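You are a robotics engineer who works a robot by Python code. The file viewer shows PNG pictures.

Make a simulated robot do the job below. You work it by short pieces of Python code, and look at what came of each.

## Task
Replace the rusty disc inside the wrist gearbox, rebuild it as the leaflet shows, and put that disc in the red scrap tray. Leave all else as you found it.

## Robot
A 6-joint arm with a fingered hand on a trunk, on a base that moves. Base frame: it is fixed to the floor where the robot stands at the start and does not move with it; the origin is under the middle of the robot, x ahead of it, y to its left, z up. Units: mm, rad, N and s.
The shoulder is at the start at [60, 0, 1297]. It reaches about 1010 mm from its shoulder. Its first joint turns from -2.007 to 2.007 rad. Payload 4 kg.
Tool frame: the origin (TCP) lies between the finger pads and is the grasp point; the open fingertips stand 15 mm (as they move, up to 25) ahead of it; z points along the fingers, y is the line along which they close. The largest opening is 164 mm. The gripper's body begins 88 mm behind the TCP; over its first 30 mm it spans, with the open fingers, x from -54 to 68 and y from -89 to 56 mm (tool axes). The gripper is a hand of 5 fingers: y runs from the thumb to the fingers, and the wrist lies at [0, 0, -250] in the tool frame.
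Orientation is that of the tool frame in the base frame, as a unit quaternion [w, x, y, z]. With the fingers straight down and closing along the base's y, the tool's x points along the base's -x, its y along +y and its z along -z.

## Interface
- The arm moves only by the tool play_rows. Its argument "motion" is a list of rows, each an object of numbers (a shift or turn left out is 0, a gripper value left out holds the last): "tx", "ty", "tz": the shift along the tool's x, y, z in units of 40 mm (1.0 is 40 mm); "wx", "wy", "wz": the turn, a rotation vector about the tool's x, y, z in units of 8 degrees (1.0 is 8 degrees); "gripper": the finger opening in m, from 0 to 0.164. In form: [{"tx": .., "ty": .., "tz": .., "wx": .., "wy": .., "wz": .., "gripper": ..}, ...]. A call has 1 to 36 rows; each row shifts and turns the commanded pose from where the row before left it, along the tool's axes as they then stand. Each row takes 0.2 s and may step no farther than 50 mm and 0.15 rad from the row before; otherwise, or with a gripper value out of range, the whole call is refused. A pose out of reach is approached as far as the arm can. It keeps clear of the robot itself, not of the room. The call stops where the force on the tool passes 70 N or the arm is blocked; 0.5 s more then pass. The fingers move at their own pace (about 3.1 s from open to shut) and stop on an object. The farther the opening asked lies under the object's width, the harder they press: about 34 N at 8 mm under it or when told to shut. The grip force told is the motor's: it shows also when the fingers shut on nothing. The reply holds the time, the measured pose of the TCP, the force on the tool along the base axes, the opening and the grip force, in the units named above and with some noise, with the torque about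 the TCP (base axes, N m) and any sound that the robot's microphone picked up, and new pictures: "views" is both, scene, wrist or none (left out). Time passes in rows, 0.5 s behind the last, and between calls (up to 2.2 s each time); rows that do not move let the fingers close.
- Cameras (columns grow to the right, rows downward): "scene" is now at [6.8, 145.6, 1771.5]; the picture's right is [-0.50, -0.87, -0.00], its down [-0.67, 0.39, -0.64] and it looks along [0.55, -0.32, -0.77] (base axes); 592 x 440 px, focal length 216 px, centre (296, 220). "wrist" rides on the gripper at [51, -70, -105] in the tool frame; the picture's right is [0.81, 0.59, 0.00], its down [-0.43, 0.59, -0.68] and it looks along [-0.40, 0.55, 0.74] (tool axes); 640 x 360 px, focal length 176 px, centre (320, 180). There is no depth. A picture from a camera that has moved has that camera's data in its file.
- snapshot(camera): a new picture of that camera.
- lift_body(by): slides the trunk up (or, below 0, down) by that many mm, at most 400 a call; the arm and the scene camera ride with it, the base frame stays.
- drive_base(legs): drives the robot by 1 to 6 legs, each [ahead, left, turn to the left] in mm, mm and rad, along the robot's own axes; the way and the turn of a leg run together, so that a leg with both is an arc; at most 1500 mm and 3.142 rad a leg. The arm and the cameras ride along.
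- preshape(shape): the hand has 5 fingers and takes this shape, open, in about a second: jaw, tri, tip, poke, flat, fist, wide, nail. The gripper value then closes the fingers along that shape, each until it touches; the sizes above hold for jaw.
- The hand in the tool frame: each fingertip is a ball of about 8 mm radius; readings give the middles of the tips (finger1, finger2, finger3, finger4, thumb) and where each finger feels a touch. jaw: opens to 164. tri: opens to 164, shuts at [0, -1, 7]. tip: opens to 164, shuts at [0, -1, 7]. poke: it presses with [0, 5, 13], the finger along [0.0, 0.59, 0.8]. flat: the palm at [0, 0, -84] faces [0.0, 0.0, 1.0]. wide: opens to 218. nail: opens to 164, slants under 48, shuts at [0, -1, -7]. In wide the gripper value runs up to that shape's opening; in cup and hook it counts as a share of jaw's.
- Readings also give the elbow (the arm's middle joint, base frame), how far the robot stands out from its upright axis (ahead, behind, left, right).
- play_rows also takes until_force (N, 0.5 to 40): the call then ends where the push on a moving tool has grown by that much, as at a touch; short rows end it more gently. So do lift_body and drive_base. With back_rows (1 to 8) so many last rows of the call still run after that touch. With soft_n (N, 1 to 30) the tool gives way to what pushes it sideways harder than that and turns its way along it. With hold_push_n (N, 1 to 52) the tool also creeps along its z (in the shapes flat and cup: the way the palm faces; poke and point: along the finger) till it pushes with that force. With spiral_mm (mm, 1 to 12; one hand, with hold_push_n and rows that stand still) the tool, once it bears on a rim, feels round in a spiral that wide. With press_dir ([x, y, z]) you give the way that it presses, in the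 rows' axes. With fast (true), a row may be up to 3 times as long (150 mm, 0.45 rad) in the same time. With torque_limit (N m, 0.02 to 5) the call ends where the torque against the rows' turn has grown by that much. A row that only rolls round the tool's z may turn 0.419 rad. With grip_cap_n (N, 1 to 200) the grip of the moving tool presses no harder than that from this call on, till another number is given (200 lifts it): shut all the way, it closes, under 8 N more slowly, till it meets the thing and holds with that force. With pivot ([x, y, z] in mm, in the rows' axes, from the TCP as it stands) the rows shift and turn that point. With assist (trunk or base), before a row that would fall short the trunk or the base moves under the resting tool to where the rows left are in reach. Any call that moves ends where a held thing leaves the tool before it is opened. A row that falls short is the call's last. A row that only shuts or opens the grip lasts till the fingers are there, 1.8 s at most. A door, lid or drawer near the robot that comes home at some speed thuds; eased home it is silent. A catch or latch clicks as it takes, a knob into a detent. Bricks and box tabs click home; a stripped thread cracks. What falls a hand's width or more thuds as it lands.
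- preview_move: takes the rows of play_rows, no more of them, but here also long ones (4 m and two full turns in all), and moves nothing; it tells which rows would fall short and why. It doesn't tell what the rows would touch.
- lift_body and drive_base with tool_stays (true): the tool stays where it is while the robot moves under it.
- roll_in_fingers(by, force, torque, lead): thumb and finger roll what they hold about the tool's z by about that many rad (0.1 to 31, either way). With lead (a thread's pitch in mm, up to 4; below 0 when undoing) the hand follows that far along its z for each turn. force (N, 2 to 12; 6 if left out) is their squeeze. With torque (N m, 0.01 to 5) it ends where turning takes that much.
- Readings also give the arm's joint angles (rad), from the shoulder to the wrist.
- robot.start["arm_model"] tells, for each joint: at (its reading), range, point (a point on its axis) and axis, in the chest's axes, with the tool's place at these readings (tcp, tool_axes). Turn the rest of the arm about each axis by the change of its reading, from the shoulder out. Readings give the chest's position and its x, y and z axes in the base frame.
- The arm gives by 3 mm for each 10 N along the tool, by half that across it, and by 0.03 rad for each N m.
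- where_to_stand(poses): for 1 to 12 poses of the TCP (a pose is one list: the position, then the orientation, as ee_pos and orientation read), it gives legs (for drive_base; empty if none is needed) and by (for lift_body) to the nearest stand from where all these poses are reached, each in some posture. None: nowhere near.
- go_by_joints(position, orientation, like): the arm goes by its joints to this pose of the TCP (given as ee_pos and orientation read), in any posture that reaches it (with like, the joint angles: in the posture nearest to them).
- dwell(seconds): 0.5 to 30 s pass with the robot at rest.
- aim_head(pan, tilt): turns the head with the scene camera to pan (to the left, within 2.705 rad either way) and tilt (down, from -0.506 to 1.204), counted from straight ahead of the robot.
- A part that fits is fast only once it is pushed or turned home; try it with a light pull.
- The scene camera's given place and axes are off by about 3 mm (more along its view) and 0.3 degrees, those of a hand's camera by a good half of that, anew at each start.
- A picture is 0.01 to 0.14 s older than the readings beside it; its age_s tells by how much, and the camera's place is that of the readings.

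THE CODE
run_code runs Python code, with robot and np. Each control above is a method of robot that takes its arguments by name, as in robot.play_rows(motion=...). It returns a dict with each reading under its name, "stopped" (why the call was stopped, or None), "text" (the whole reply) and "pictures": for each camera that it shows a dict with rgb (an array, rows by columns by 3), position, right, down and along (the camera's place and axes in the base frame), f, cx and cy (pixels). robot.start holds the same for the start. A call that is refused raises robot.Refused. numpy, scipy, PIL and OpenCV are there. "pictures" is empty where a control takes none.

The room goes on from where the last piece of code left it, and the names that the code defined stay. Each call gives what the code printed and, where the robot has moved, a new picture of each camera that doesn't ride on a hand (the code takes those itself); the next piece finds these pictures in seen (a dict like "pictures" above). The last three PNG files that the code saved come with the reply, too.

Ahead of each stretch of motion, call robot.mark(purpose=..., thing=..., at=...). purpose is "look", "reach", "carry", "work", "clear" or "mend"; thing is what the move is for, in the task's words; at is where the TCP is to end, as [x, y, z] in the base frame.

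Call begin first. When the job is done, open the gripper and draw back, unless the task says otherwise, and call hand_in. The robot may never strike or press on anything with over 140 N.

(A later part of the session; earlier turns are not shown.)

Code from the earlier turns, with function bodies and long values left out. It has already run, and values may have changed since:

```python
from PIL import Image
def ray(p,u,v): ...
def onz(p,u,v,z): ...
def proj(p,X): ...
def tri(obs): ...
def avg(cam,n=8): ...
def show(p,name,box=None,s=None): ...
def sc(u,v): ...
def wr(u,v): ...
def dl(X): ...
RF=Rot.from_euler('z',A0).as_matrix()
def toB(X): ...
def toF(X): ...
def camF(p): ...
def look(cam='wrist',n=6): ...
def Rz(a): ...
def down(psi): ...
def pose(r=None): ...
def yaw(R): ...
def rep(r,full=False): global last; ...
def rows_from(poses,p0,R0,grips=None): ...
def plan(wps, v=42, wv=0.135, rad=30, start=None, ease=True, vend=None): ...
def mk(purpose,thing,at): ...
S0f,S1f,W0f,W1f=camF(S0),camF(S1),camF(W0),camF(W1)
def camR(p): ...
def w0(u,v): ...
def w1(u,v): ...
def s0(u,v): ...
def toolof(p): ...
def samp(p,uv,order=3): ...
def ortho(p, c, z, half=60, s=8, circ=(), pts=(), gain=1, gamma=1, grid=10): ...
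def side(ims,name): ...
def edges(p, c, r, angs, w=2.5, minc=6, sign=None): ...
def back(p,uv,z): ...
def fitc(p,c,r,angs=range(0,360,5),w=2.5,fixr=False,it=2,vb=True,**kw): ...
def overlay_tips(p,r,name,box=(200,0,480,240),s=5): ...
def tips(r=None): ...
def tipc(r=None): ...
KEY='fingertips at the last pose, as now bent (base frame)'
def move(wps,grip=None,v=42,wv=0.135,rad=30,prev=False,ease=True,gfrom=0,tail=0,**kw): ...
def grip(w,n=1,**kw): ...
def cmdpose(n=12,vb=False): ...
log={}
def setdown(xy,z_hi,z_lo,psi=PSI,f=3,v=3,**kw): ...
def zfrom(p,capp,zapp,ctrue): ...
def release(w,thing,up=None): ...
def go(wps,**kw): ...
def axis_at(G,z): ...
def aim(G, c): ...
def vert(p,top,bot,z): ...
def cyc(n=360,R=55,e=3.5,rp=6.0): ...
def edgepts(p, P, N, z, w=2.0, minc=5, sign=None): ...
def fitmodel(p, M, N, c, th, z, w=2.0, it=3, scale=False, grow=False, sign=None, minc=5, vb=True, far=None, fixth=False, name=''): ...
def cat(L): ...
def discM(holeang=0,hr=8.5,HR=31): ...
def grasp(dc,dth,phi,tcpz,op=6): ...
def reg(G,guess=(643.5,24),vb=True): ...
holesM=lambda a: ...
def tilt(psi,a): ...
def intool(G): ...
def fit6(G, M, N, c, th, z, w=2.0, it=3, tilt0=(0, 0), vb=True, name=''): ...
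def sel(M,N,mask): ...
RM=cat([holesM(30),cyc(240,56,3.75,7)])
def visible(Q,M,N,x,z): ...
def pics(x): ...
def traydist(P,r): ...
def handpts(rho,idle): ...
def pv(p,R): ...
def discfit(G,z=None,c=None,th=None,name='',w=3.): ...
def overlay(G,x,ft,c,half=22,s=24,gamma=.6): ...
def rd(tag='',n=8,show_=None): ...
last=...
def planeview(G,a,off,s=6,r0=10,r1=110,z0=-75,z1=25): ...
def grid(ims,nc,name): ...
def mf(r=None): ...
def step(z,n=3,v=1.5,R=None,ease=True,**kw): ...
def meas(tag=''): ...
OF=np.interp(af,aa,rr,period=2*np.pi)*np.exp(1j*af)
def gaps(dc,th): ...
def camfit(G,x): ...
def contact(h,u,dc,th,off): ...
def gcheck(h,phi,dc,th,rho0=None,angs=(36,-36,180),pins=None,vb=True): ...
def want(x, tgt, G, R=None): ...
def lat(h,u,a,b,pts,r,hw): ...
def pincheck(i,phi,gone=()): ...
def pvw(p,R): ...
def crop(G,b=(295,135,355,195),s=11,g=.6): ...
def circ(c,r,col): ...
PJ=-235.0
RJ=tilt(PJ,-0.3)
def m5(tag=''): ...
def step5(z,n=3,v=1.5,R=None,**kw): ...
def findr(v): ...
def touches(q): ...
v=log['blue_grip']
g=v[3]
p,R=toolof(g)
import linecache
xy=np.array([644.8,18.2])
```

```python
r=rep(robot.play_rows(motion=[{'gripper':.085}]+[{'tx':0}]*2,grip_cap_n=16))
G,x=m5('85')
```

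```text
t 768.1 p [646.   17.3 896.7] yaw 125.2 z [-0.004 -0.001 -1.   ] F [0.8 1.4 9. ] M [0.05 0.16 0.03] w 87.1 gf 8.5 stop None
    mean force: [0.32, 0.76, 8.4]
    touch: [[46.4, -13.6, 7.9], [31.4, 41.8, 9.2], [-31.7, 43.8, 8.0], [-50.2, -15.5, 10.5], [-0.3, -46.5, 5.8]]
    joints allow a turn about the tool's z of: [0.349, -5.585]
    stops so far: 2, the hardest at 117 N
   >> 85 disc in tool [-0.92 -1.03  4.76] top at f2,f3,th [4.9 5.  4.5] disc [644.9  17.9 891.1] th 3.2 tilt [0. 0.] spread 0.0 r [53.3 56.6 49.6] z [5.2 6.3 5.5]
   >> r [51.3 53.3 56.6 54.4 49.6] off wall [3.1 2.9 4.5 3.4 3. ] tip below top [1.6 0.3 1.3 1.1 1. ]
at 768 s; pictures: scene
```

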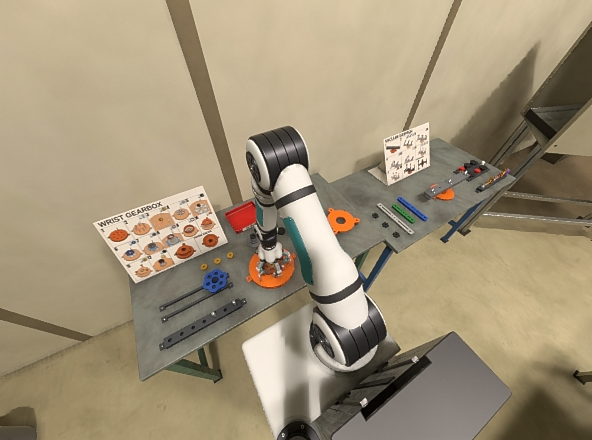

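```python
r=rep(robot.play_rows(motion=[{'gripper':.081}]+[{'tx':0}]*2,grip_cap_n=25))
G,x=m5('81');print(cmdpose(vb=True)[0])
```

```text
t 769.2 p [645.9  17.6 896.4] yaw 125.0 z [-0.005 -0.003 -1.   ] F [1.3 1.7 7.9] M [0.06 0.11 0.02] w 84.2 gf 14.4 stop None
    mean force: [1.36, 1.39, 8.11]
    touch: [[46.0, -13.8, 9.8], [30.3, 41.4, 6.9], [-31.9, 44.0, 6.9], [-47.8, -16.3, 7.7], [0.2, -44.4, 6.3]]
    joints allow a turn about the tool's z of: [0.349, -5.585]
    stops so far: 2, the hardest at 117 N
   >> 81 disc in tool [-0.83 -0.38  4.41] top at f2,f3,th [4.7 4.8 4. ] disc [644.4  17.8 891.2] th 2.4 tilt [ 0.1 -0.2] spread 0.0 r [52.5 55.6 47.5] z [5.6 6.1 6.4]
   >> r [47.8 52.5 55.6 50.9 47.5] off wall [0.9 2.  3.1 1.  1.6] tip below top [2.  0.9 1.3 1.6 2.4]
  cmd [644.81  17.78 893.93] yaw 125.0 [-0.0037 -0.0018 -1.    ] meas-cmd [ 1.1 -0.2  2.5]
[644.80883353  17.77652333 893.92808382]
at 769 s; pictures: scene
```

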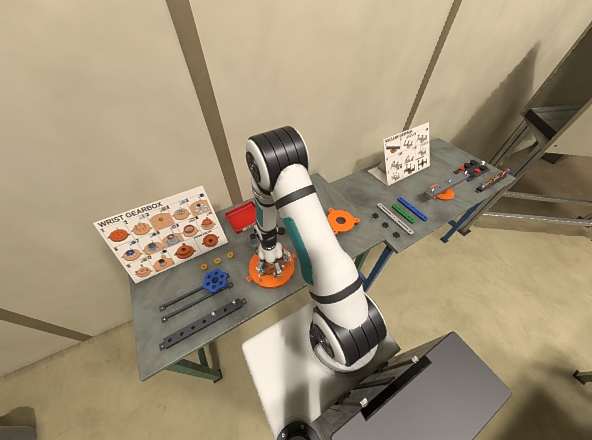

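```python
xy=np.array([644.9,17.9])
mk('carry','rusty disc out of the gearbox',[*xy,965])
G,x=step5(897.2,v=1.6,n=2)
```

```text
t 770.7 p [645.9  18.9 902. ] yaw 125.0 z [-0.019 -0.009 -1.   ] F [ 3.6  2.1 12.1] M [0.04 0.98 0.  ] w 83.5 gf 12.8 stop None
    mean force: [3.23, 1.23, 3.14]
    touch: [[45.2, -13.7, 10.5], [26.9, 43.7, 13.2], [-30.7, 43.1, 10.7], [-50.4, -13.2, 14.1], [0.1, -45.2, 6.3]]
    joints allow a turn about the tool's z of: [0.349, -5.585]
    stops so far: 2, the hardest at 117 N
   >> 897.2 disc in tool [-0.71 -0.29  7.99] top at f2,f3,th [ 8.2 10.8  6.3] disc [643.6  19.  893.9] th 2.5 tilt [-0.9 -2.1] spread 0.0 r [51.7 54.5 47.5] z [5.9 4.9 6.4]
   >> r [47.8 51.7 54.5 52.  47.5] off wall [0.9 0.8 1.8 2.1 1.8] tip below top [ 0.6 -2.3 -5.9 -3.2  0.1]
at 771 s; pictures: scene
```

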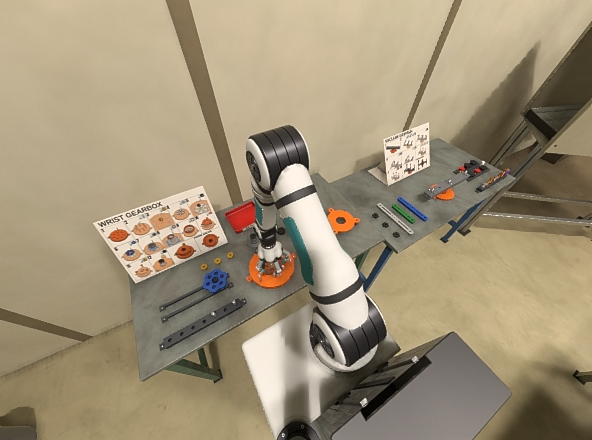

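```python
import os,glob,time
fs=sorted(glob.glob('*.png'),key=os.path.getmtime)
print([(f,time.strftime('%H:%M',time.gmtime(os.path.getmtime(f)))) for f in fs[-60:]])
show(G,'j_b1.png',box=(200,60,440,260),s=5)
print(np.array(last['fingertips']))
```

```text
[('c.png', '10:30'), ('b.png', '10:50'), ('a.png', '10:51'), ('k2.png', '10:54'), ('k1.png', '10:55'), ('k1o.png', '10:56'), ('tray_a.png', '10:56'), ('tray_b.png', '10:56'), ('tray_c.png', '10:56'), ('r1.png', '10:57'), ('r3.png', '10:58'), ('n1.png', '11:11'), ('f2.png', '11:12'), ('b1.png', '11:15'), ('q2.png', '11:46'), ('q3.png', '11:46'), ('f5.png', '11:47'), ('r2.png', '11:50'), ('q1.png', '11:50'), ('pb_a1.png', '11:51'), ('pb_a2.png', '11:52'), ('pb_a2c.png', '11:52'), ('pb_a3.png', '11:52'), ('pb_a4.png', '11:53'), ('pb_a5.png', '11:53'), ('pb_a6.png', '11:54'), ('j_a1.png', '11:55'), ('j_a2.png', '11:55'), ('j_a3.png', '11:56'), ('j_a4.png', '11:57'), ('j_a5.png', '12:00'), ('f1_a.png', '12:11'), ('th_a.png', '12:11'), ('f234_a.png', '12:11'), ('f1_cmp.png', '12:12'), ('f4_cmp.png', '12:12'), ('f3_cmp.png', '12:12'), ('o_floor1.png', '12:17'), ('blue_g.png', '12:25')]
[[ 45.1 -15.9   6.2]
 [ 30.5  41.7   5.9]
 [-31.9  44.2   4.9]
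 [-48.8 -17.9   6.1]
 [  1.  -47.5   6.4]]
at 771 s; pictures: j_b1.png
```

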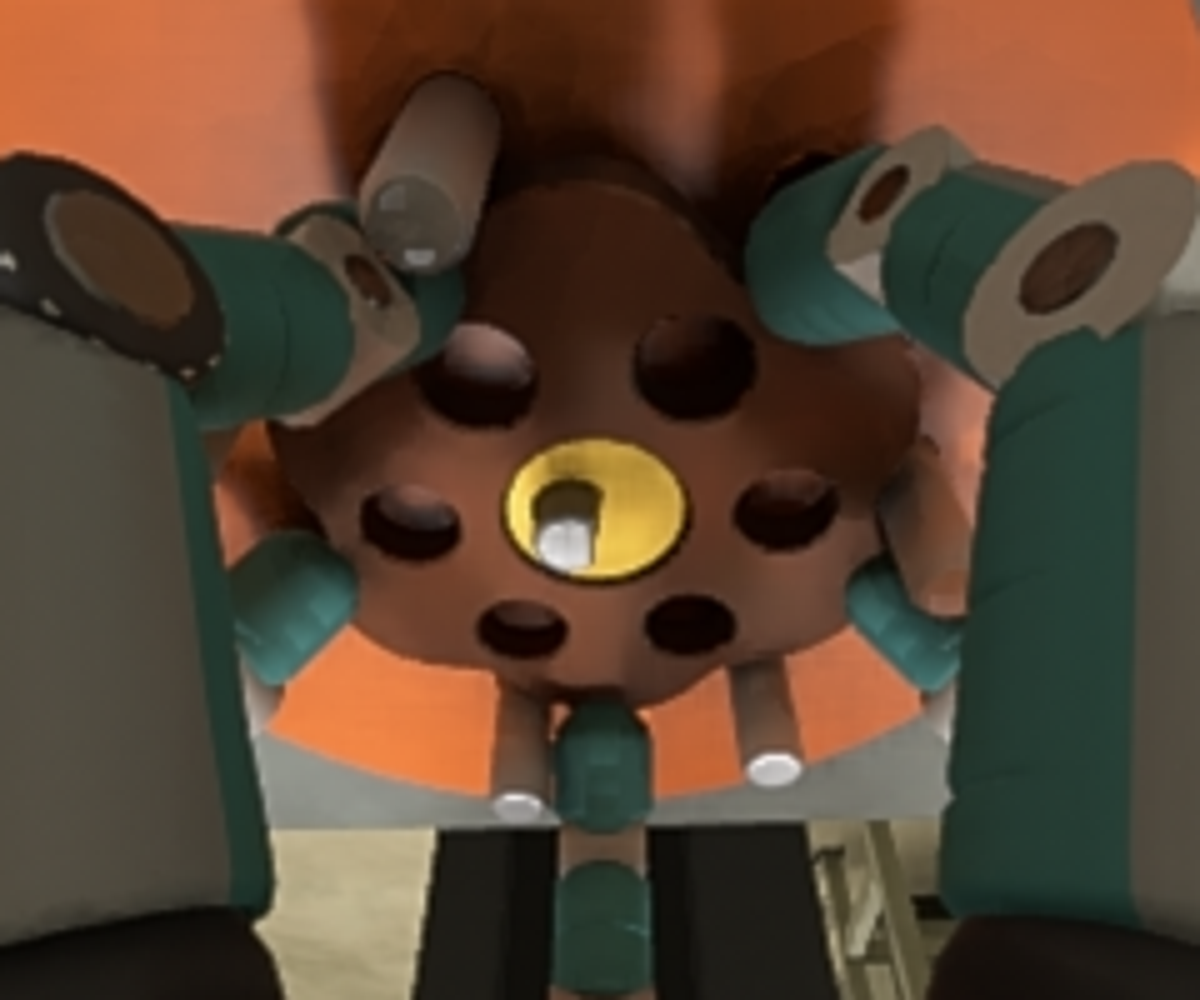

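View /tmp/q2.png

```text
The path /tmp/q2.png does not exist. Please provide a valid path.
```

```python
print(os.getcwd())
for n in ['n1.png','f2.png','b1.png']:
    im=Image.open(n);print(n,im.size);im.save('old_'+n)
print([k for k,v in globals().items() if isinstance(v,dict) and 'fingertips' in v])
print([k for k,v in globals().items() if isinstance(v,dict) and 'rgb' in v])
```

```text
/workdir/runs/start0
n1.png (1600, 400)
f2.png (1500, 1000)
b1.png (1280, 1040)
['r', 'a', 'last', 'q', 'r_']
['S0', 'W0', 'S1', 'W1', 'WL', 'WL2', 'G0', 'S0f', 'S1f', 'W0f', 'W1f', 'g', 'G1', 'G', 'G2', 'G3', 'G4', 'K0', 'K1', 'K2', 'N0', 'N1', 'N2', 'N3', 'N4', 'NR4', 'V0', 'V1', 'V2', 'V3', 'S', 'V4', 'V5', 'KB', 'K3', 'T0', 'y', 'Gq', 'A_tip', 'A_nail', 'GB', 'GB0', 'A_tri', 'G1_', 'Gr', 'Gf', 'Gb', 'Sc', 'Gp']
at 771 s; pictures: old_n1.png, old_f2.png, old_b1.png
```

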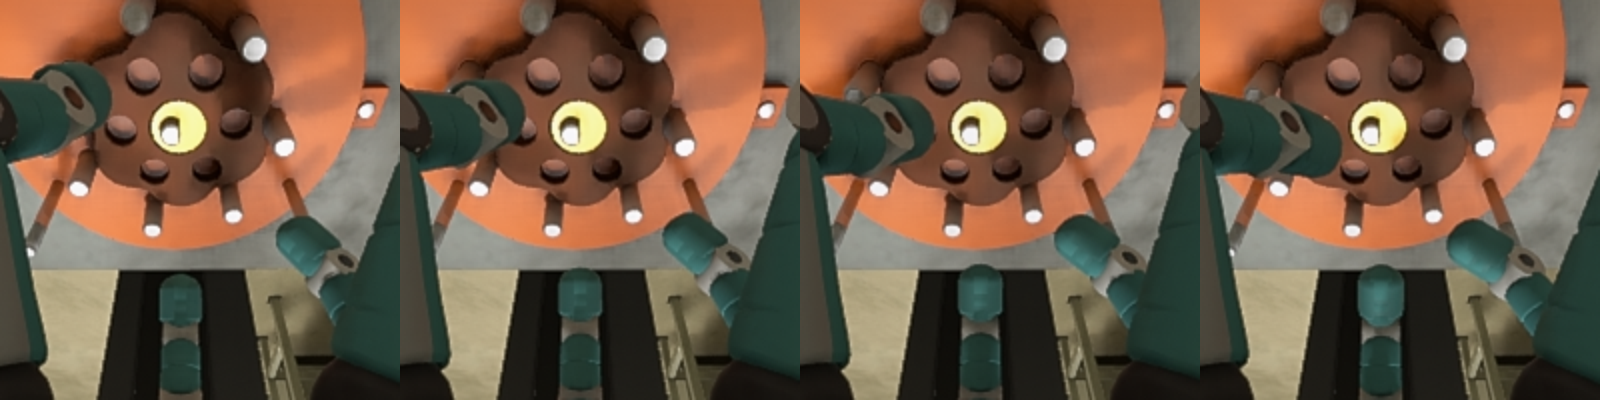

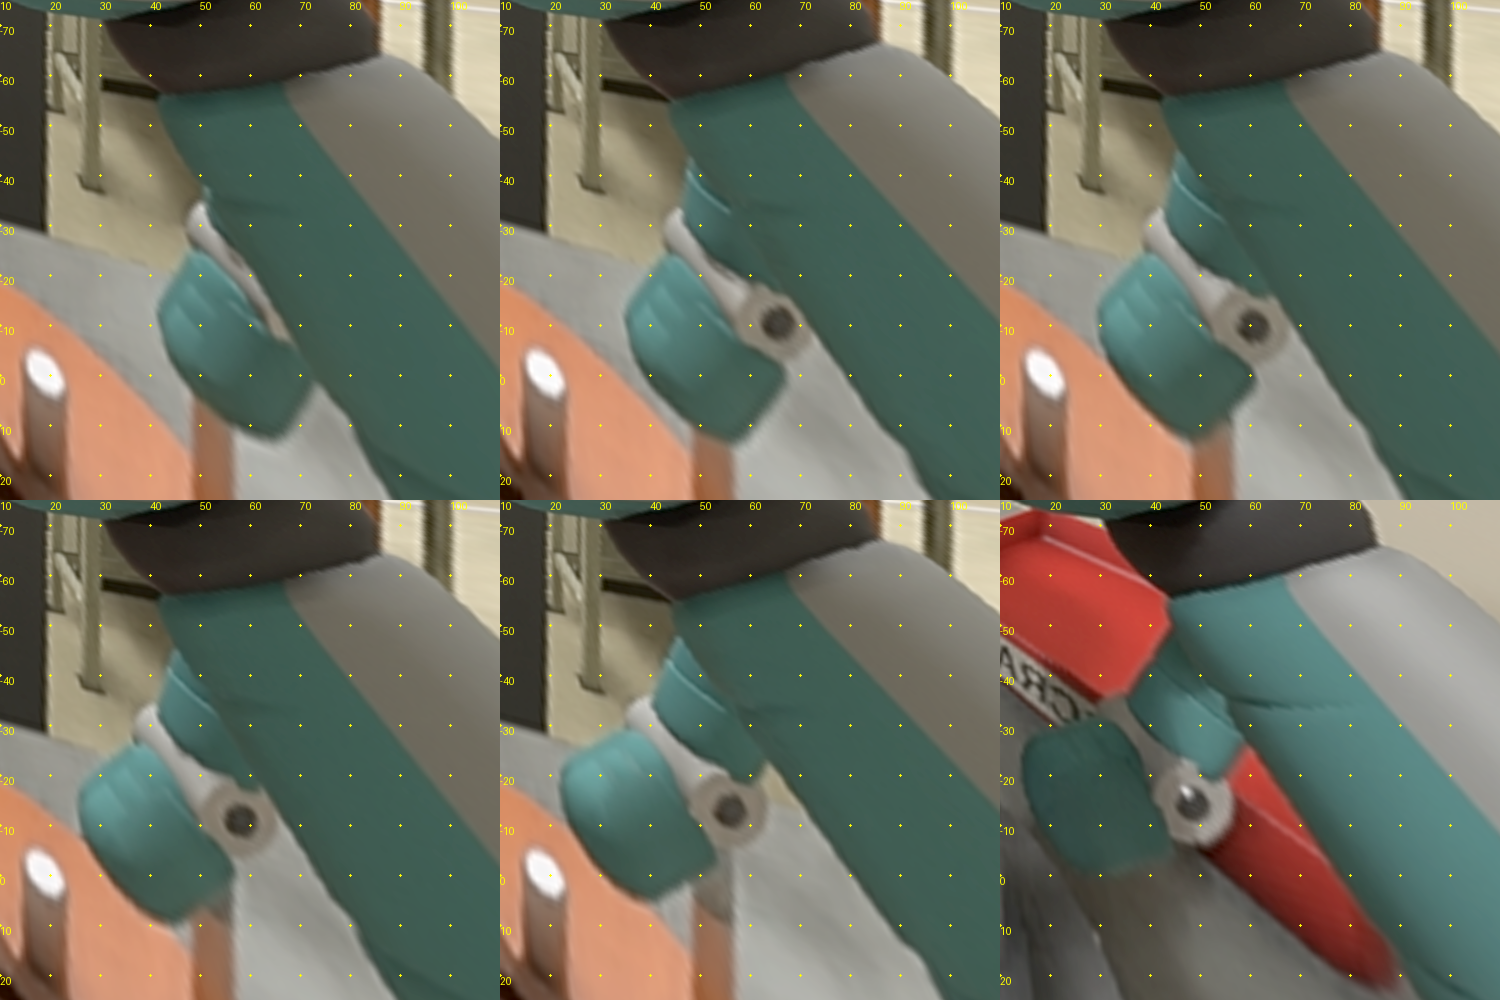

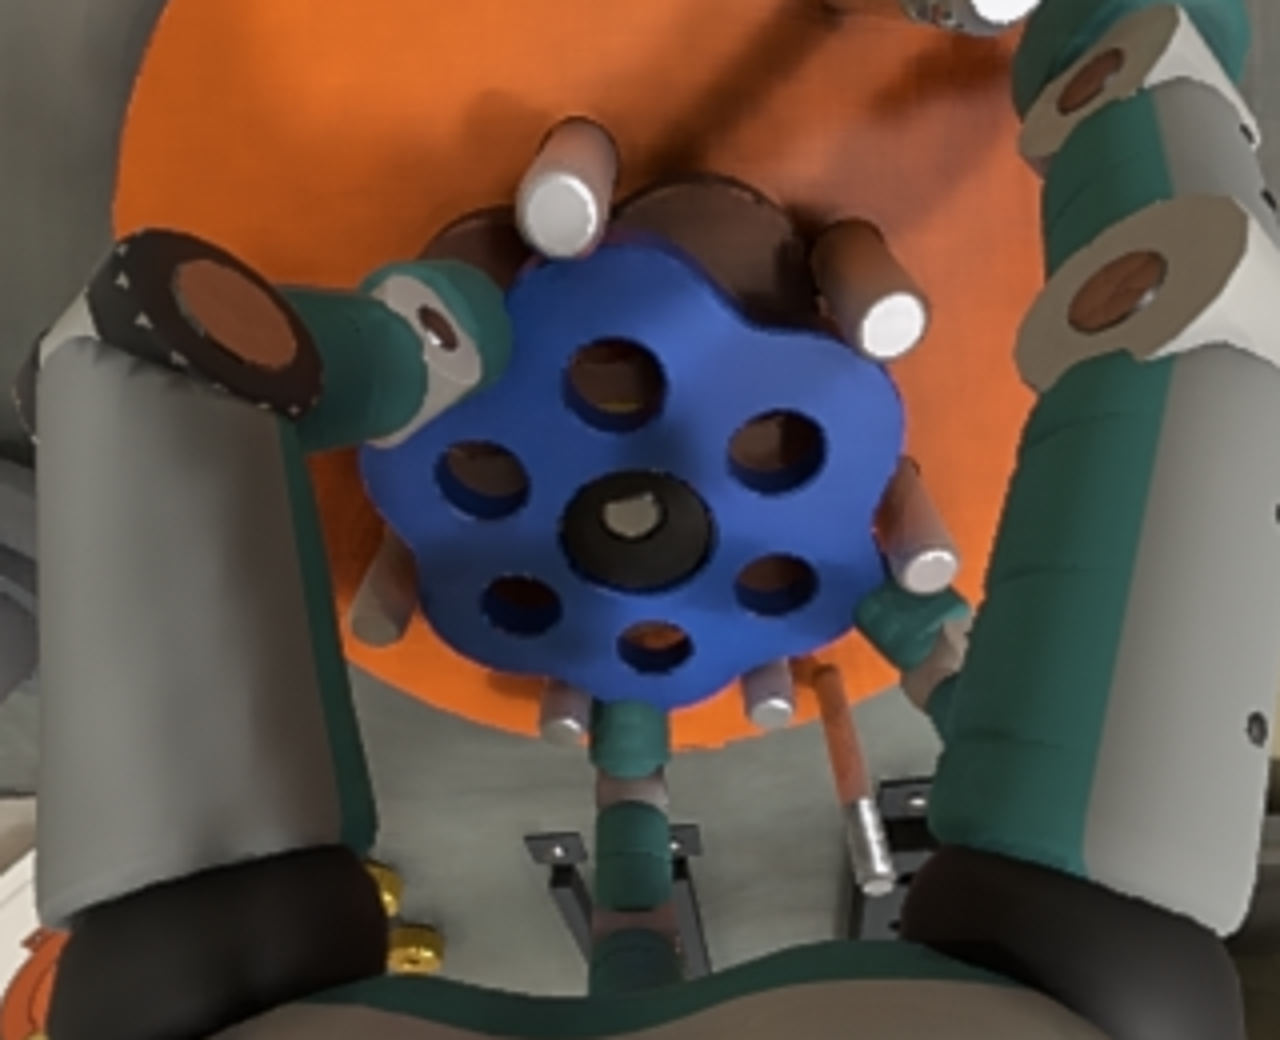

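```python
for n in ['S0f','S1f','S','Sc']:
    g=globals()[n];print(n,np.round(g['position']),np.round(g['along'],2))
ortho(log['scene_tray1'],(780,-150),860,half=520,s=1.3,gamma=.8,grid=100).save('map1.png')
ortho(S1f,(780,-150),860,half=520,s=1.3,gamma=.8,grid=100).save('map2.png')
```

```text
S0f [ -47.  138. 1772.] [ 0.63 -0.1  -0.77]
S1f [ 181.  155. 1772.] [ 0.55 -0.32 -0.77]
S [ 183.  158. 1771.] [ 0.55 -0.32 -0.77]
Sc [ 183.  158. 1771.] [ 0.55 -0.32 -0.77]
at 771 s; pictures: map1.png, map2.png
```

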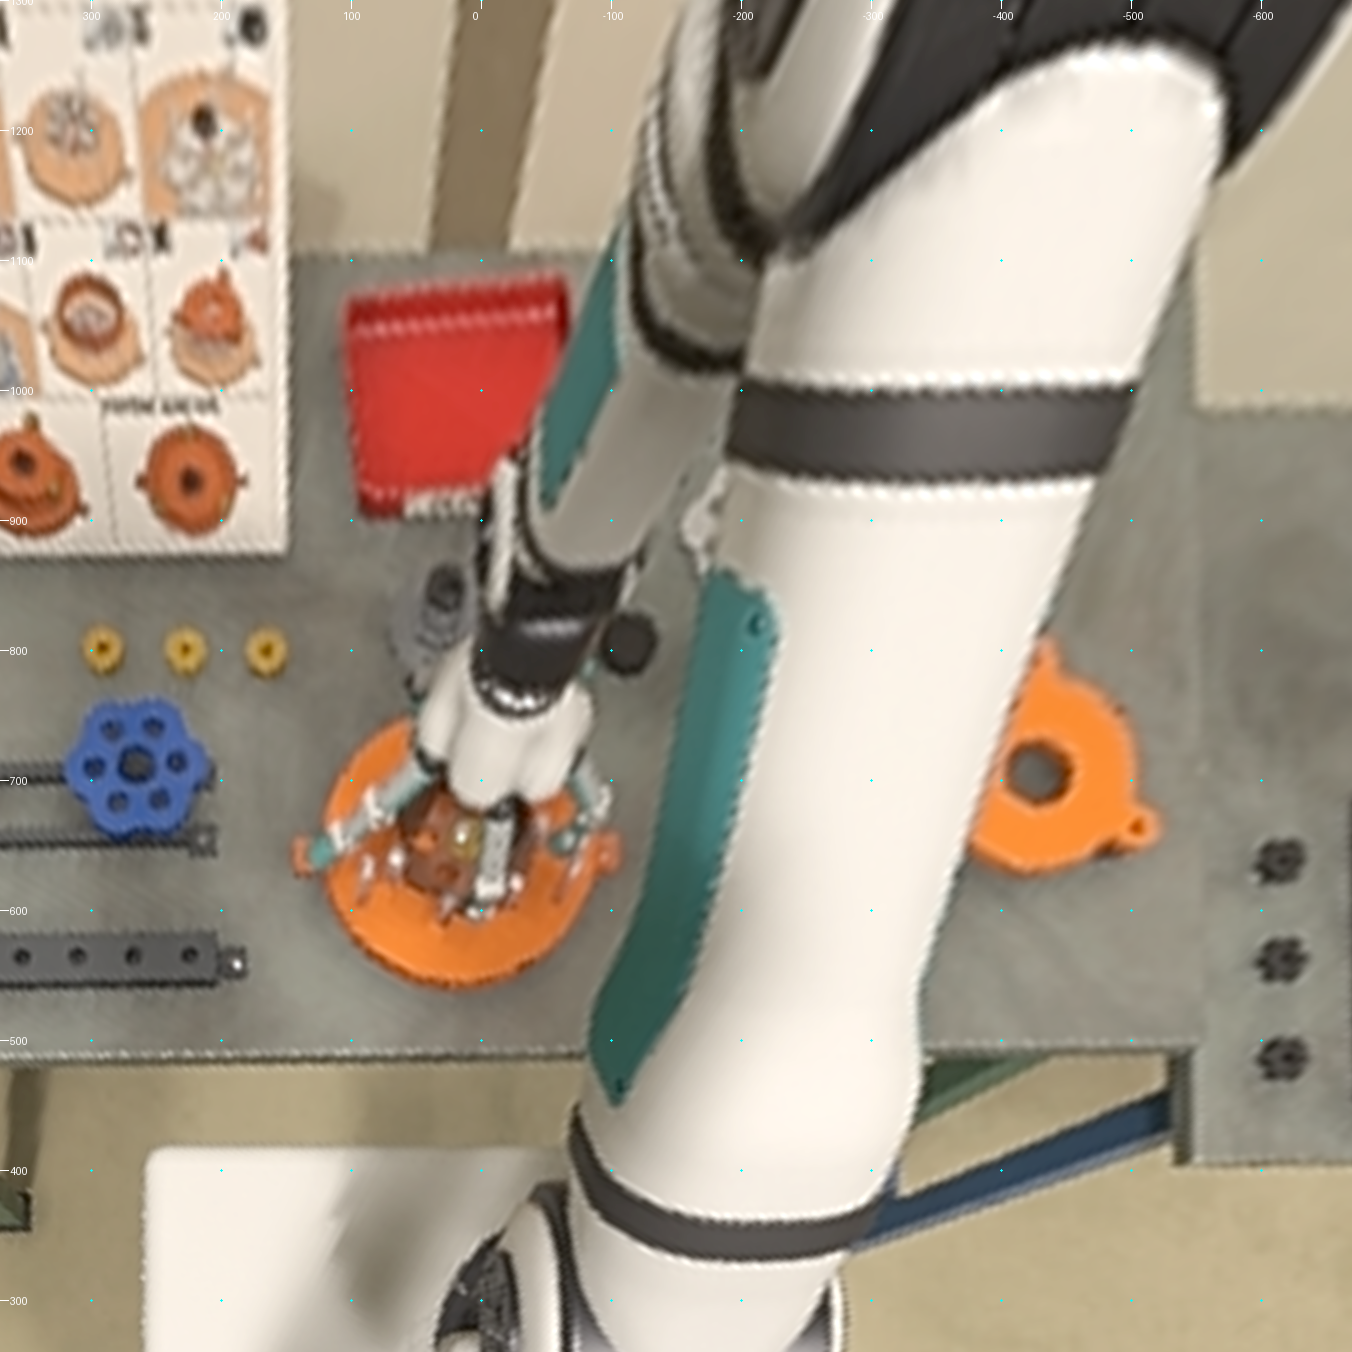

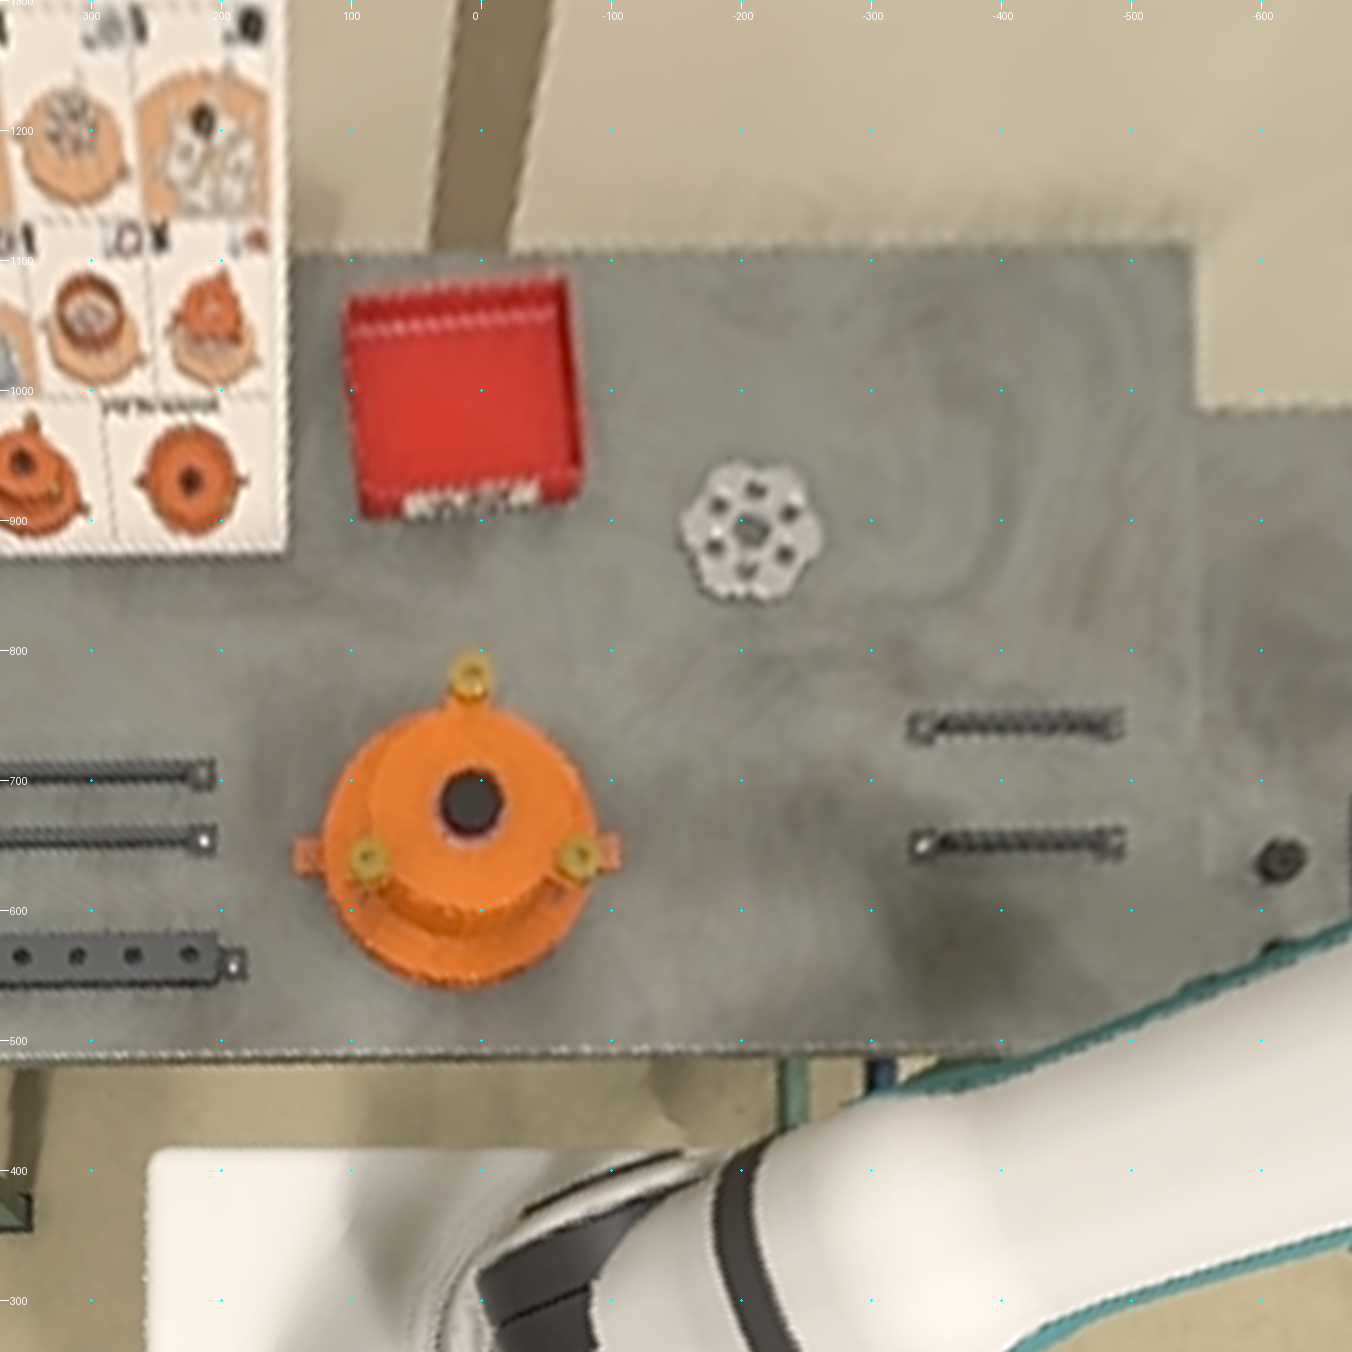

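```python
mk('mend','rusty disc',[*xy,896])
r=grip(103,1,grip_cap_n=5)
RJ=tilt(PJ,0.0);R0=RJ
xy=np.array([644.6,18.0])
r=move([([*xy,895.0],RJ)],v=1.6,ease=False,tail=1)
G,x=m5('open')
r=rep(robot.play_rows(motion=[{'gripper':.090}]+[{'tx':0}],hold_push_n=8,grip_cap_n=5))
G,x=m5('closed5')
r=rep(robot.play_rows(motion=[{'tx':0}]*2,grip_cap_n=16))
G,x=m5('cap16');print(cmdpose(vb=True)[0])
```

```text
t 772.9 p [646.9  19.2 903.1] yaw 125.1 z [-0.027 -0.    -1.   ] F [-0.9 -0.1 -0.4] M [-0.02 -0.03  0.01] w 103.7 gf 0.1 stop None
    mean force: [0.16, 0.1, 0.47]
    joints allow a turn about the tool's z of: [0.349, -5.585]
    stops so far: 2, the hardest at 117 N
  tips centre [646.54  19.54] dia 104.7 z [897.4 897.2 894.5]
t 774.0 p [643.8  18.1 896.4] yaw 125.0 z [ 0.  0. -1.] F [-1.7 -0.   6.9] M [ 0.04 -0.02  0.02] w 103.6 gf 0.0 stop None
    touch: [[57.2, -20.8, 15.7], [35.8, 49.1, 16.7], [-30.6, 42.7, 5.7], [-57.5, -21.7, 14.5], -]
    joints allow a turn about the tool's z of: [0.349, -5.585]
    stops so far: 2, the hardest at 117 N
   >> open disc in tool [-0.96 -1.53  4.95] top at f2,f3,th [4.9 4.8 5. ] disc [643.4  17.6 891.1] th 2.6 tilt [-0.   0.1] spread 0.0 r [60.1 59.8 60.4] z [6.2 6.  7.2]
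   >> r [60.  60.1 59.8 59.5 60.4] off wall [11.3 10.1  8.   7.5 13.2] tip below top [1.5 1.3 1.2 1.1 2.2]
t 775.7 p [644.   17.9 896.4] yaw 125.0 z [ 0.  0. -1.] F [-1.5  0.2  7.5] M [-0.03  0.08  0.02] w 88.6 gf 2.0 stop None
    mean force: [-1.27, 0.46, 7.89]
    touch: [[48.6, -13.5, 10.4], [29.8, 40.7, 8.1], [-32.1, 43.8, 8.5], [-51.2, -17.4, 9.2], [0.3, -45.5, 7.6]]
    joints allow a turn about the tool's z of: [0.349, -5.585]
    stops so far: 2, the hardest at 117 N
   >> closed5 disc in tool [-1.05 -1.75  4.96] top at f2,f3,th [5.1 5.1 4.8] disc [643.8  17.5 891.1] th 2.6 tilt [ 0.1 -0.1] spread 0.0 r [53.5 55.5 51.5] z [6.7 5.4 7.1]
   >> r [51.6 53.5 55.5 54.9 51.5] off wall [3.2 3.7 3.9 3.2 4.2] tip below top [1.  1.6 0.3 1.  2.3]
t 776.5 p [644.1  17.9 896.4] yaw 125.0 z [-0.001 -0.002 -1.   ] F [-0.9  0.5  7.8] M [-0.03  0.08  0.01] w 90.7 gf 2.0 stop None
    mean force: [-1.27, 0.88, 7.07]
    touch: [[48.7, -12.5, 10.7], [30.2, 42.1, 9.9], [-31.8, 44.0, 9.2], [-52.1, -16.9, 11.2], [0.5, -45.7, 6.2]]
    joints allow a turn about the tool's z of: [0.349, -5.585]
    stops so far: 2, the hardest at 117 N
   >> cap16 disc in tool [-1.03 -1.58  4.94] top at f2,f3,th [5.2 5.2 4.7] disc [644.6  18.1 892.1] th 2.7 tilt [ 0.2 -0.2] spread 0.0 r [53.7 56.3 51.1] z [6.1 6.9 5.5]
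   >> r [51.6 53.7 56.3 56.3 51.1] off wall [3.3 4.  4.5 4.5 4. ] tip below top [1.1 0.9 1.7 0.6 0.8]
  cmd [644.93  17.8  894.65] yaw 125.0 [-2.e-03  5.e-04 -1.e+00] meas-cmd [-0.9  0.1  1.7]
[644.93487281  17.79994689 894.65298247]
at 777 s; pictures: scene
```

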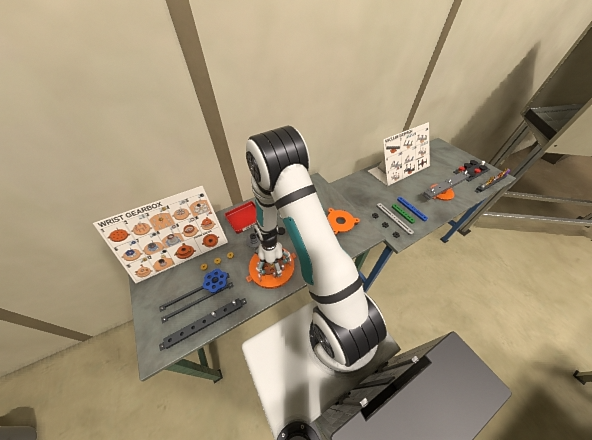

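```python
r=rep(robot.play_rows(motion=[{'gripper':.0865}]+[{'tx':0}],grip_cap_n=16))
r=rep(robot.play_rows(motion=[{'gripper':.083}]+[{'tx':0}]))
G,x=m5('83')
r=rep(robot.play_rows(motion=[{'tx':0}]*7,hold_push_n=45))
G,x=m5('push45');print(cmdpose(vb=True)[0]);print(np.array(last['fingertips']))
show(G,'j_b2.png',box=(200,60,440,260),s=5)
```

```text
t 777.6 p [645.6  17.  902.6] yaw 125.0 z [-0.013  0.004 -1.   ] F [-0.4 -0.7 20.4] M [0.16 0.52 0.  ] w 84.0 gf 2.4 stop None
    mean force: [-0.6, 0.3, 12.67]
    touch: [[45.4, -14.7, 15.0], [27.4, 43.0, 14.1], [-30.6, 43.2, 10.6], [-49.2, -15.1, 15.1], [-0.5, -44.9, 10.9]]
    joints allow a turn about the tool's z of: [0.349, -5.585]
    stops so far: 2, the hardest at 117 N
t 778.5 p [644.9  17.5 903.9] yaw 124.9 z [-0.011  0.005 -1.   ] F [-3.  -0.1 23.8] M [ 0.22  0.42 -0.1 ] w 83.2 gf 0.1 stop None
    mean force: [-1.78, -0.42, 21.99]
    touch: [[46.3, -13.2, 11.8], [28.3, 43.0, 13.9], [-30.9, 41.7, 12.2], [-50.8, -13.5, 15.0], [-0.1, -46.3, 11.1]]
    joints allow a turn about the tool's z of: [0.349, -5.585]
    stops so far: 2, the hardest at 117 N
   >> 83 disc in tool [-0.53 -2.06 10.76] top at f2,f3,th [10.8 11.1 10.6] disc [643.2  18.7 891.1] th 2.5 tilt [0.1 0.2] spread 0.0 r [51.3 53.2 45.9] z [7.  5.8 6. ]
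   >> r [49.4 51.3 53.2 52.8 45.9] off wall [0.8 1.5 2.1 1.9 1.7] tip below top [-3.6 -3.8 -5.3 -4.1 -4.6]
t 780.2 p [645.9  17.3 901.9] yaw 124.9 z [-0.018 -0.003 -1.   ] F [-0.9  0.9 42.4] M [-0.08  0.85 -0.09] w 86.3 gf 12.6 stop None
    mean force: [-0.88, 1.85, 40.7]
    touch: [[47.5, -11.2, 14.2], [26.9, 43.2, 13.4], [-31.0, 43.1, 12.1], [-50.8, -14.0, 14.1], [0.0, -46.5, 8.6]]
    joints allow a turn about the tool's z of: [0.349, -5.585]
    stops so far: 2, the hardest at 117 N
   >> push45 disc in tool [-0.53 -1.44  9.44] top at f2,f3,th [ 9.8 10.2  8.8] disc [644.3  17.7 890.5] th 2.5 tilt [-0.1  0.2] spread 0.0 r [52.2 52.4 48.9] z [6.5 4.9 5.9]
   >> r [48.9 52.2 52.4 52.7 48.9] off wall [0.3 1.7 0.7 1.8 1.9] tip below top [-2.3 -3.3 -5.3 -2.8 -2.9]
  cmd [645.18  18.29 885.59] yaw 124.9 [-2.e-04  7.e-04 -1.e+00] meas-cmd [ 0.7 -1.  16.3]
[645.17871974  18.28961986 885.59473189]
[[ 46.6 -14.7   6.6]
 [ 30.   42.7   6.5]
 [-30.   43.    4.9]
 [-49.9 -17.    6.8]
 [  0.1 -48.9   5.9]]
at 780 s; pictures: scene, j_b2.png
```

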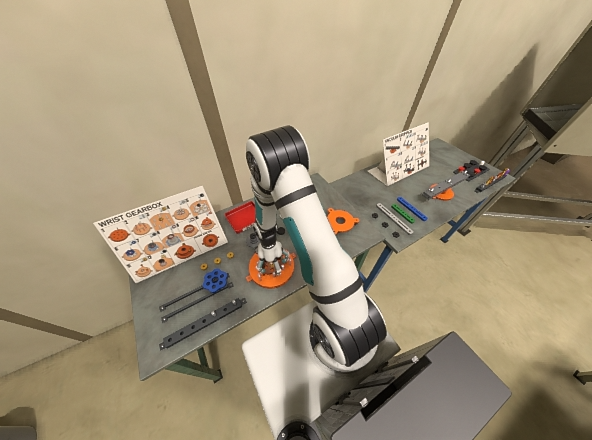

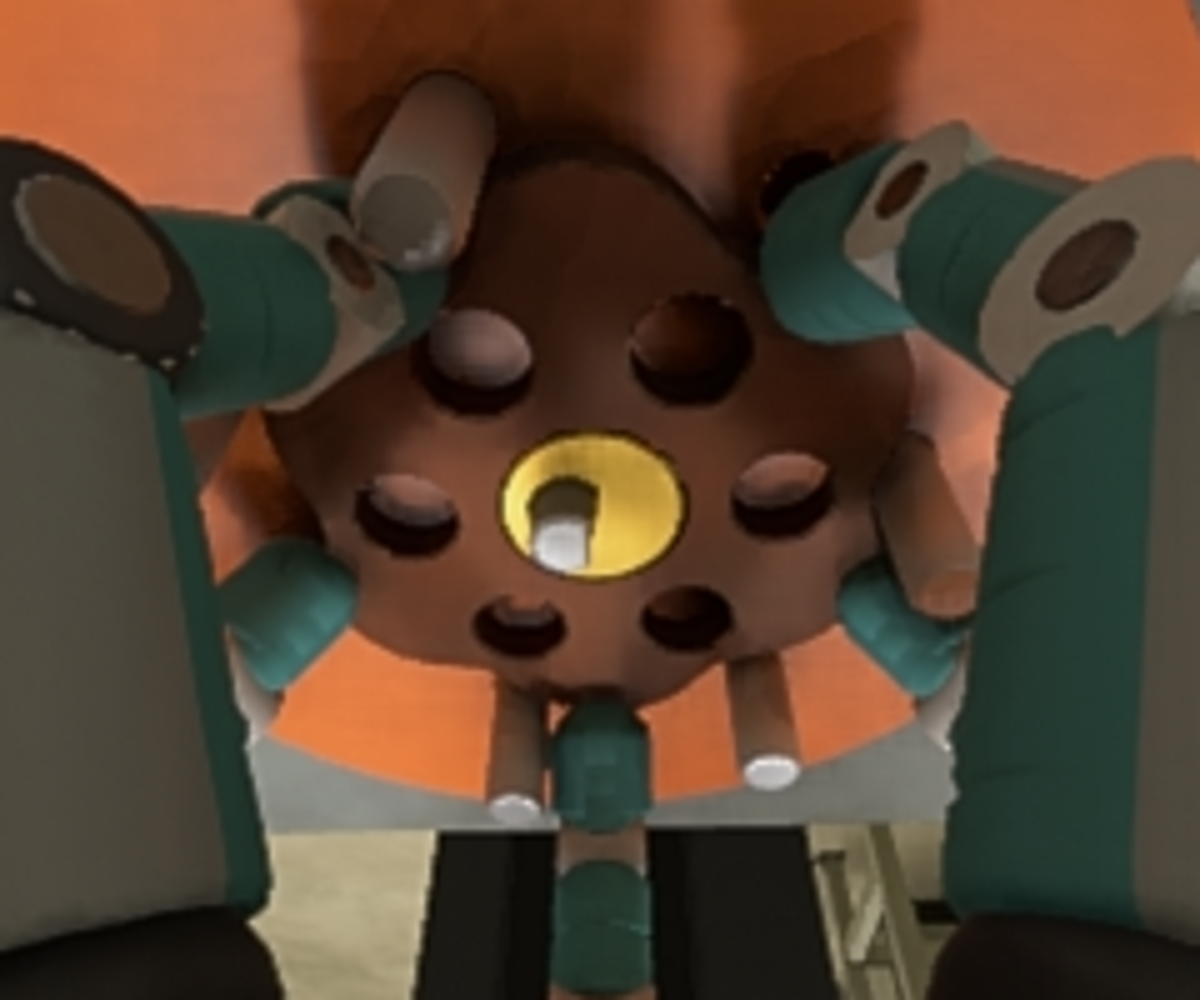

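```python
xy=np.array([644.8,18.0])
r=move([([*xy,902.0],RJ)],v=6,ease=False)
r=grip(103,1,grip_cap_n=7)
RJ=tilt(PJ,-0.15);R0=RJ
r=move([([*xy,894.2],RJ)],v=2,ease=False,tail=1)
G,x=m5('open')
r=rep(robot.play_rows(motion=[{'gripper':.093}]+[{'tx':0}]*2,hold_push_n=12,grip_cap_n=7.5))
G,x=m5('93');print(cmdpose(vb=True)[0])
```

```text
t 781.3 p [644.9  18.3 904.2] yaw 124.9 z [-0.008  0.002 -1.   ] F [-0.8  1.5  4. ] M [ 0.1   0.22 -0.04] w 82.3 gf 2.5 stop None
    touch: [[47.6, -13.1, 16.0], [25.8, 43.4, 16.5], [-30.7, 42.9, 13.0], [-50.7, -14.0, 15.9], [-1.6, -46.0, 12.5]]
    joints allow a turn about the tool's z of: [0.349, -5.585]
    stops so far: 2, the hardest at 117 N
t 782.6 p [645.5  17.6 904.6] yaw 124.9 z [-0.008  0.    -1.   ] F [-0.5 -0.6  0.2] M [-0.01 -0.    0.  ] w 102.1 gf 0.1 stop None
    mean force: [-0.12, 0.76, -0.15]
    joints allow a turn about the tool's z of: [0.349, -5.585]
    stops so far: 2, the hardest at 117 N
  tips centre [644.92  17.59] dia 101.9 z [897.9 897.7 898.3]
t 783.7 p [643.2  17.4 897.6] yaw 124.8 z [-0.003 -0.003 -1.   ] F [-1.   0.7  8. ] M [ 0.1   0.04 -0.01] w 102.3 gf 0.2 stop None
    touch: [[57.0, -18.7, 15.9], [37.3, 48.9, 16.7], [-32.9, 47.7, 12.2], [-56.9, -21.0, 15.3], -]
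    joints allow a turn about the tool's z of: [0.349, -5.585]
    stops so far: 2, the hardest at 117 N
   >> open disc in tool [ 0.08 -2.56  5.08] top at f2,f3,th [5.1 5.  5.1] disc [644.5  19.  892.2] th 2.6 tilt [-0.   0.1] spread 0.0 r [59.1 59.4 58.5] z [6.8 7.4 5.9]
   >> r [59.4 59.1 59.4 60.5 58.5] off wall [ 9.   9.1  9.1  9.1 10.2] tip below top [0.9 1.7 2.4 0.9 0.8]
t 785.1 p [643.3  17.2 897.4] yaw 124.9 z [-0.007 -0.004 -1.   ] F [-2.2 -1.1 10.5] M [0.05 0.1  0.04] w 94.6 gf 7.0 stop None
    mean force: [-1.17, 0.45, 11.71]
    touch: [[50.3, -14.0, 10.0], [30.8, 43.1, 9.2], [-31.8, 44.7, 9.5], [-53.3, -18.1, 11.5], [-1.4, -48.2, 7.1]]
    joints allow a turn about the tool's z of: [0.349, -5.585]
    stops so far: 2, the hardest at 117 N
   >> 93 disc in tool [-0.13 -2.54  5.02] top at f2,f3,th [5.3 5.1 4.8] disc [645.1  18.1 890.3] th 2.8 tilt [0.  0.1] spread 0.0 r [56.9 58.2 53.3] z [7.  6.5 5.9]
   >> r [55.8 56.9 58.2 58.2 53.3] off wall [5.7 7.1 7.8 6.5 5.1] tip below top [0.2 1.7 1.4 1.1 1.1]
  cmd [644.12  18.49 892.79] yaw 125.0 [-0.0032 -0.0014 -1.    ] meas-cmd [-0.9 -1.3  4.6]
[644.12331987  18.49068988 892.78883415]
at 785 s; pictures: scene
```

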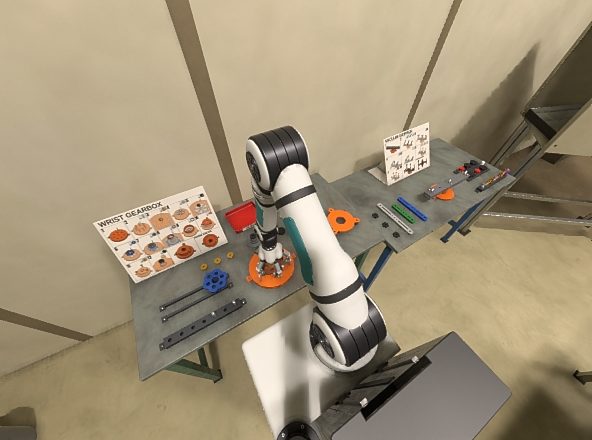

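```python
xy=np.array([644.9,18.3])
mk('carry','rusty disc out of the gearbox',[*xy,965])
G,x=step5(896.4,v=1.6,n=2)
if last['grip_width']>89.5 and mf()[2]<3:
    G,x=step5(897.8,v=1,n=2)
```

```text
t 786.7 p [643.5  17.3 897.7] yaw 124.9 z [-0.006 -0.005 -1.   ] F [-1.7  0.3  4. ] M [-0.05  0.04 -0.01] w 91.0 gf 0.8 stop None
    mean force: [-0.79, 0.66, 3.35]
    touch: [[49.0, -13.6, 10.1], [30.3, 41.9, 10.4], [-32.4, 43.0, 9.3], [-50.2, -18.5, 10.0], -]
    joints allow a turn about the tool's z of: [0.349, -5.585]
    stops so far: 2, the hardest at 117 N
   >> 896.4 disc in tool [-0.24 -2.31  5.49] top at f2,f3,th [5.8 5.6 5.2] disc [645.1  18.1 890.2] th 2.5 tilt [0.1 0.1] spread 0.0 r [53.1 55.4 52. ] z [6.5 7.  6.2]
   >> r [52.5 53.1 55.4 55.  52. ] off wall [2.8 3.4 4.7 4.  4. ] tip below top [0.4 0.7 1.4 0.  1. ]
at 787 s; pictures: scene
```

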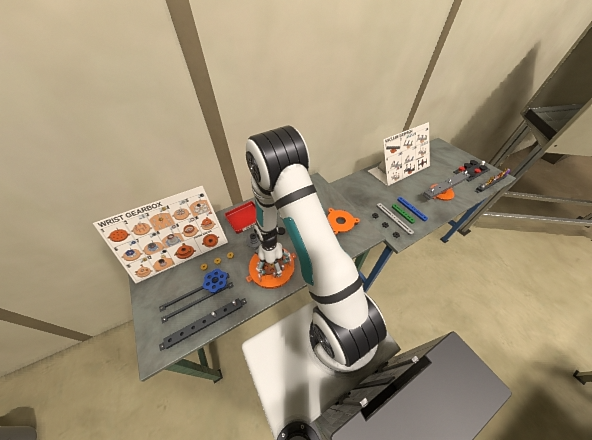

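```python
mk('look','rusty disc (finger shape for it)',[*xy,972])
r=grip(104,1)
r=go([([*xy,915],RJ),([*xy,972],RJ)],v=14)
r=rep(robot.preshape(shape='flat'),full=True)
G=look('wrist',8);show(G,'flat1.png');Gflat=G
for g_ in (.164,.11,.05,0):
    pv=robot.preview_move(motion=[dict(gripper=g_)])
    p,R=pose();print(g_,((np.array(pv[KEY])@RF-p)@R).round(1).tolist() if KEY in pv else pv['text'])
```

```text
t 788.0 p [644.4  17.  898.2] yaw 124.9 z [-0.004 -0.001 -1.   ] F [ 1.1 -0.8  3.7] M [ 0.14  0.05 -0.03] w 104.3 gf 0.0 stop None
    mean force: [0.04, -0.07, 3.42]
    touch: [-, [38.4, 50.0, 16.0], -, [-56.5, -20.9, 15.9], -]
    joints allow a turn about the tool's z of: [0.349, -5.585]
    stops so far: 2, the hardest at 117 N
  tips centre [644.16  16.21] dia 104.9 z [890.8 892.  891.7]
t 790.0 p [645.   18.2 972.9] yaw 124.9 z [-0.001 -0.004 -1.   ] F [0.2 0.6 0.5] M [-0.03 -0.   -0.05] w 103.9 gf 0.0 stop None
    joints allow a turn about the tool's z of: [0.349, -5.585]
    stops so far: 2, the hardest at 117 N
t 790.9 p [645.   18.2 972.7] yaw 124.9 z [-0.002 -0.006 -1.   ] F [-0.1  0.1 -0.7] M [ 0.02 -0.01  0.04] w 0.0 gf 0.1 stop None
    time_s: 790.9
    ee_pos: [607.3, -218.1, 972.7]
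    orientation: [0.003, 0.786, -0.619, 0.0]
    force: [-0.1, 0.1, -0.7]
    moment: [0.01, -0.02, 0.04]
    grip_width: 0.0
    finger_force: 0.1
    shape: flat
    fingertips: [[26.8, -3.4, 16.5], [17.6, 25.2, 15.6], [-16.1, 27.1, 16.5], [-31.1, -4.0, 15.6], [-0.4, 22.8, -7.5]]
    joint angles: [-0.023, 0.539, 0.0, 2.197, -0.01, 0.407, 2.564]
    elbow: [424.4, -148.1, 1580.7]
    trunk travel left (down, up): [-825.0, 165.0]
    robot x, y, heading: [164.9, -54.9, -0.381]
    stands out: [588.0, 344.0, 311.0, 316.0]
    chest position: [168.2, -54.7, 1297.1]
    chest axes: [[0.9312, -0.3644, -0.0014], [0.3644, 0.9312, -0.0009], [0.0016, 0.0003, 1.0]]
    head pan, tilt: [-0.525, 0.881]
    stops so far: 2, the hardest at 117 N
0.164 [[26.4, -3.7, 15.8], [17.4, 25.0, 16.9], [-16.0, 27.2, 16.8], [-31.1, -4.2, 16.6], [-0.4, 22.9, -7.2]]
0.11 [[26.4, -3.7, 15.8], [17.4, 25.0, 16.9], [-16.0, 27.2, 16.8], [-31.1, -4.2, 16.6], [-0.4, 22.9, -7.2]]
0.05 [[26.4, -3.7, 15.8], [17.4, 25.0, 16.9], [-16.0, 27.2, 16.8], [-31.1, -4.2, 16.6], [-0.4, 22.9, -7.2]]
0 [[26.4, -3.7, 15.8], [17.4, 25.0, 16.9], [-16.0, 27.2, 16.8], [-31.1, -4.2, 16.6], [-0.4, 22.9, -7.2]]
at 791 s; pictures: scene, flat1.png
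```

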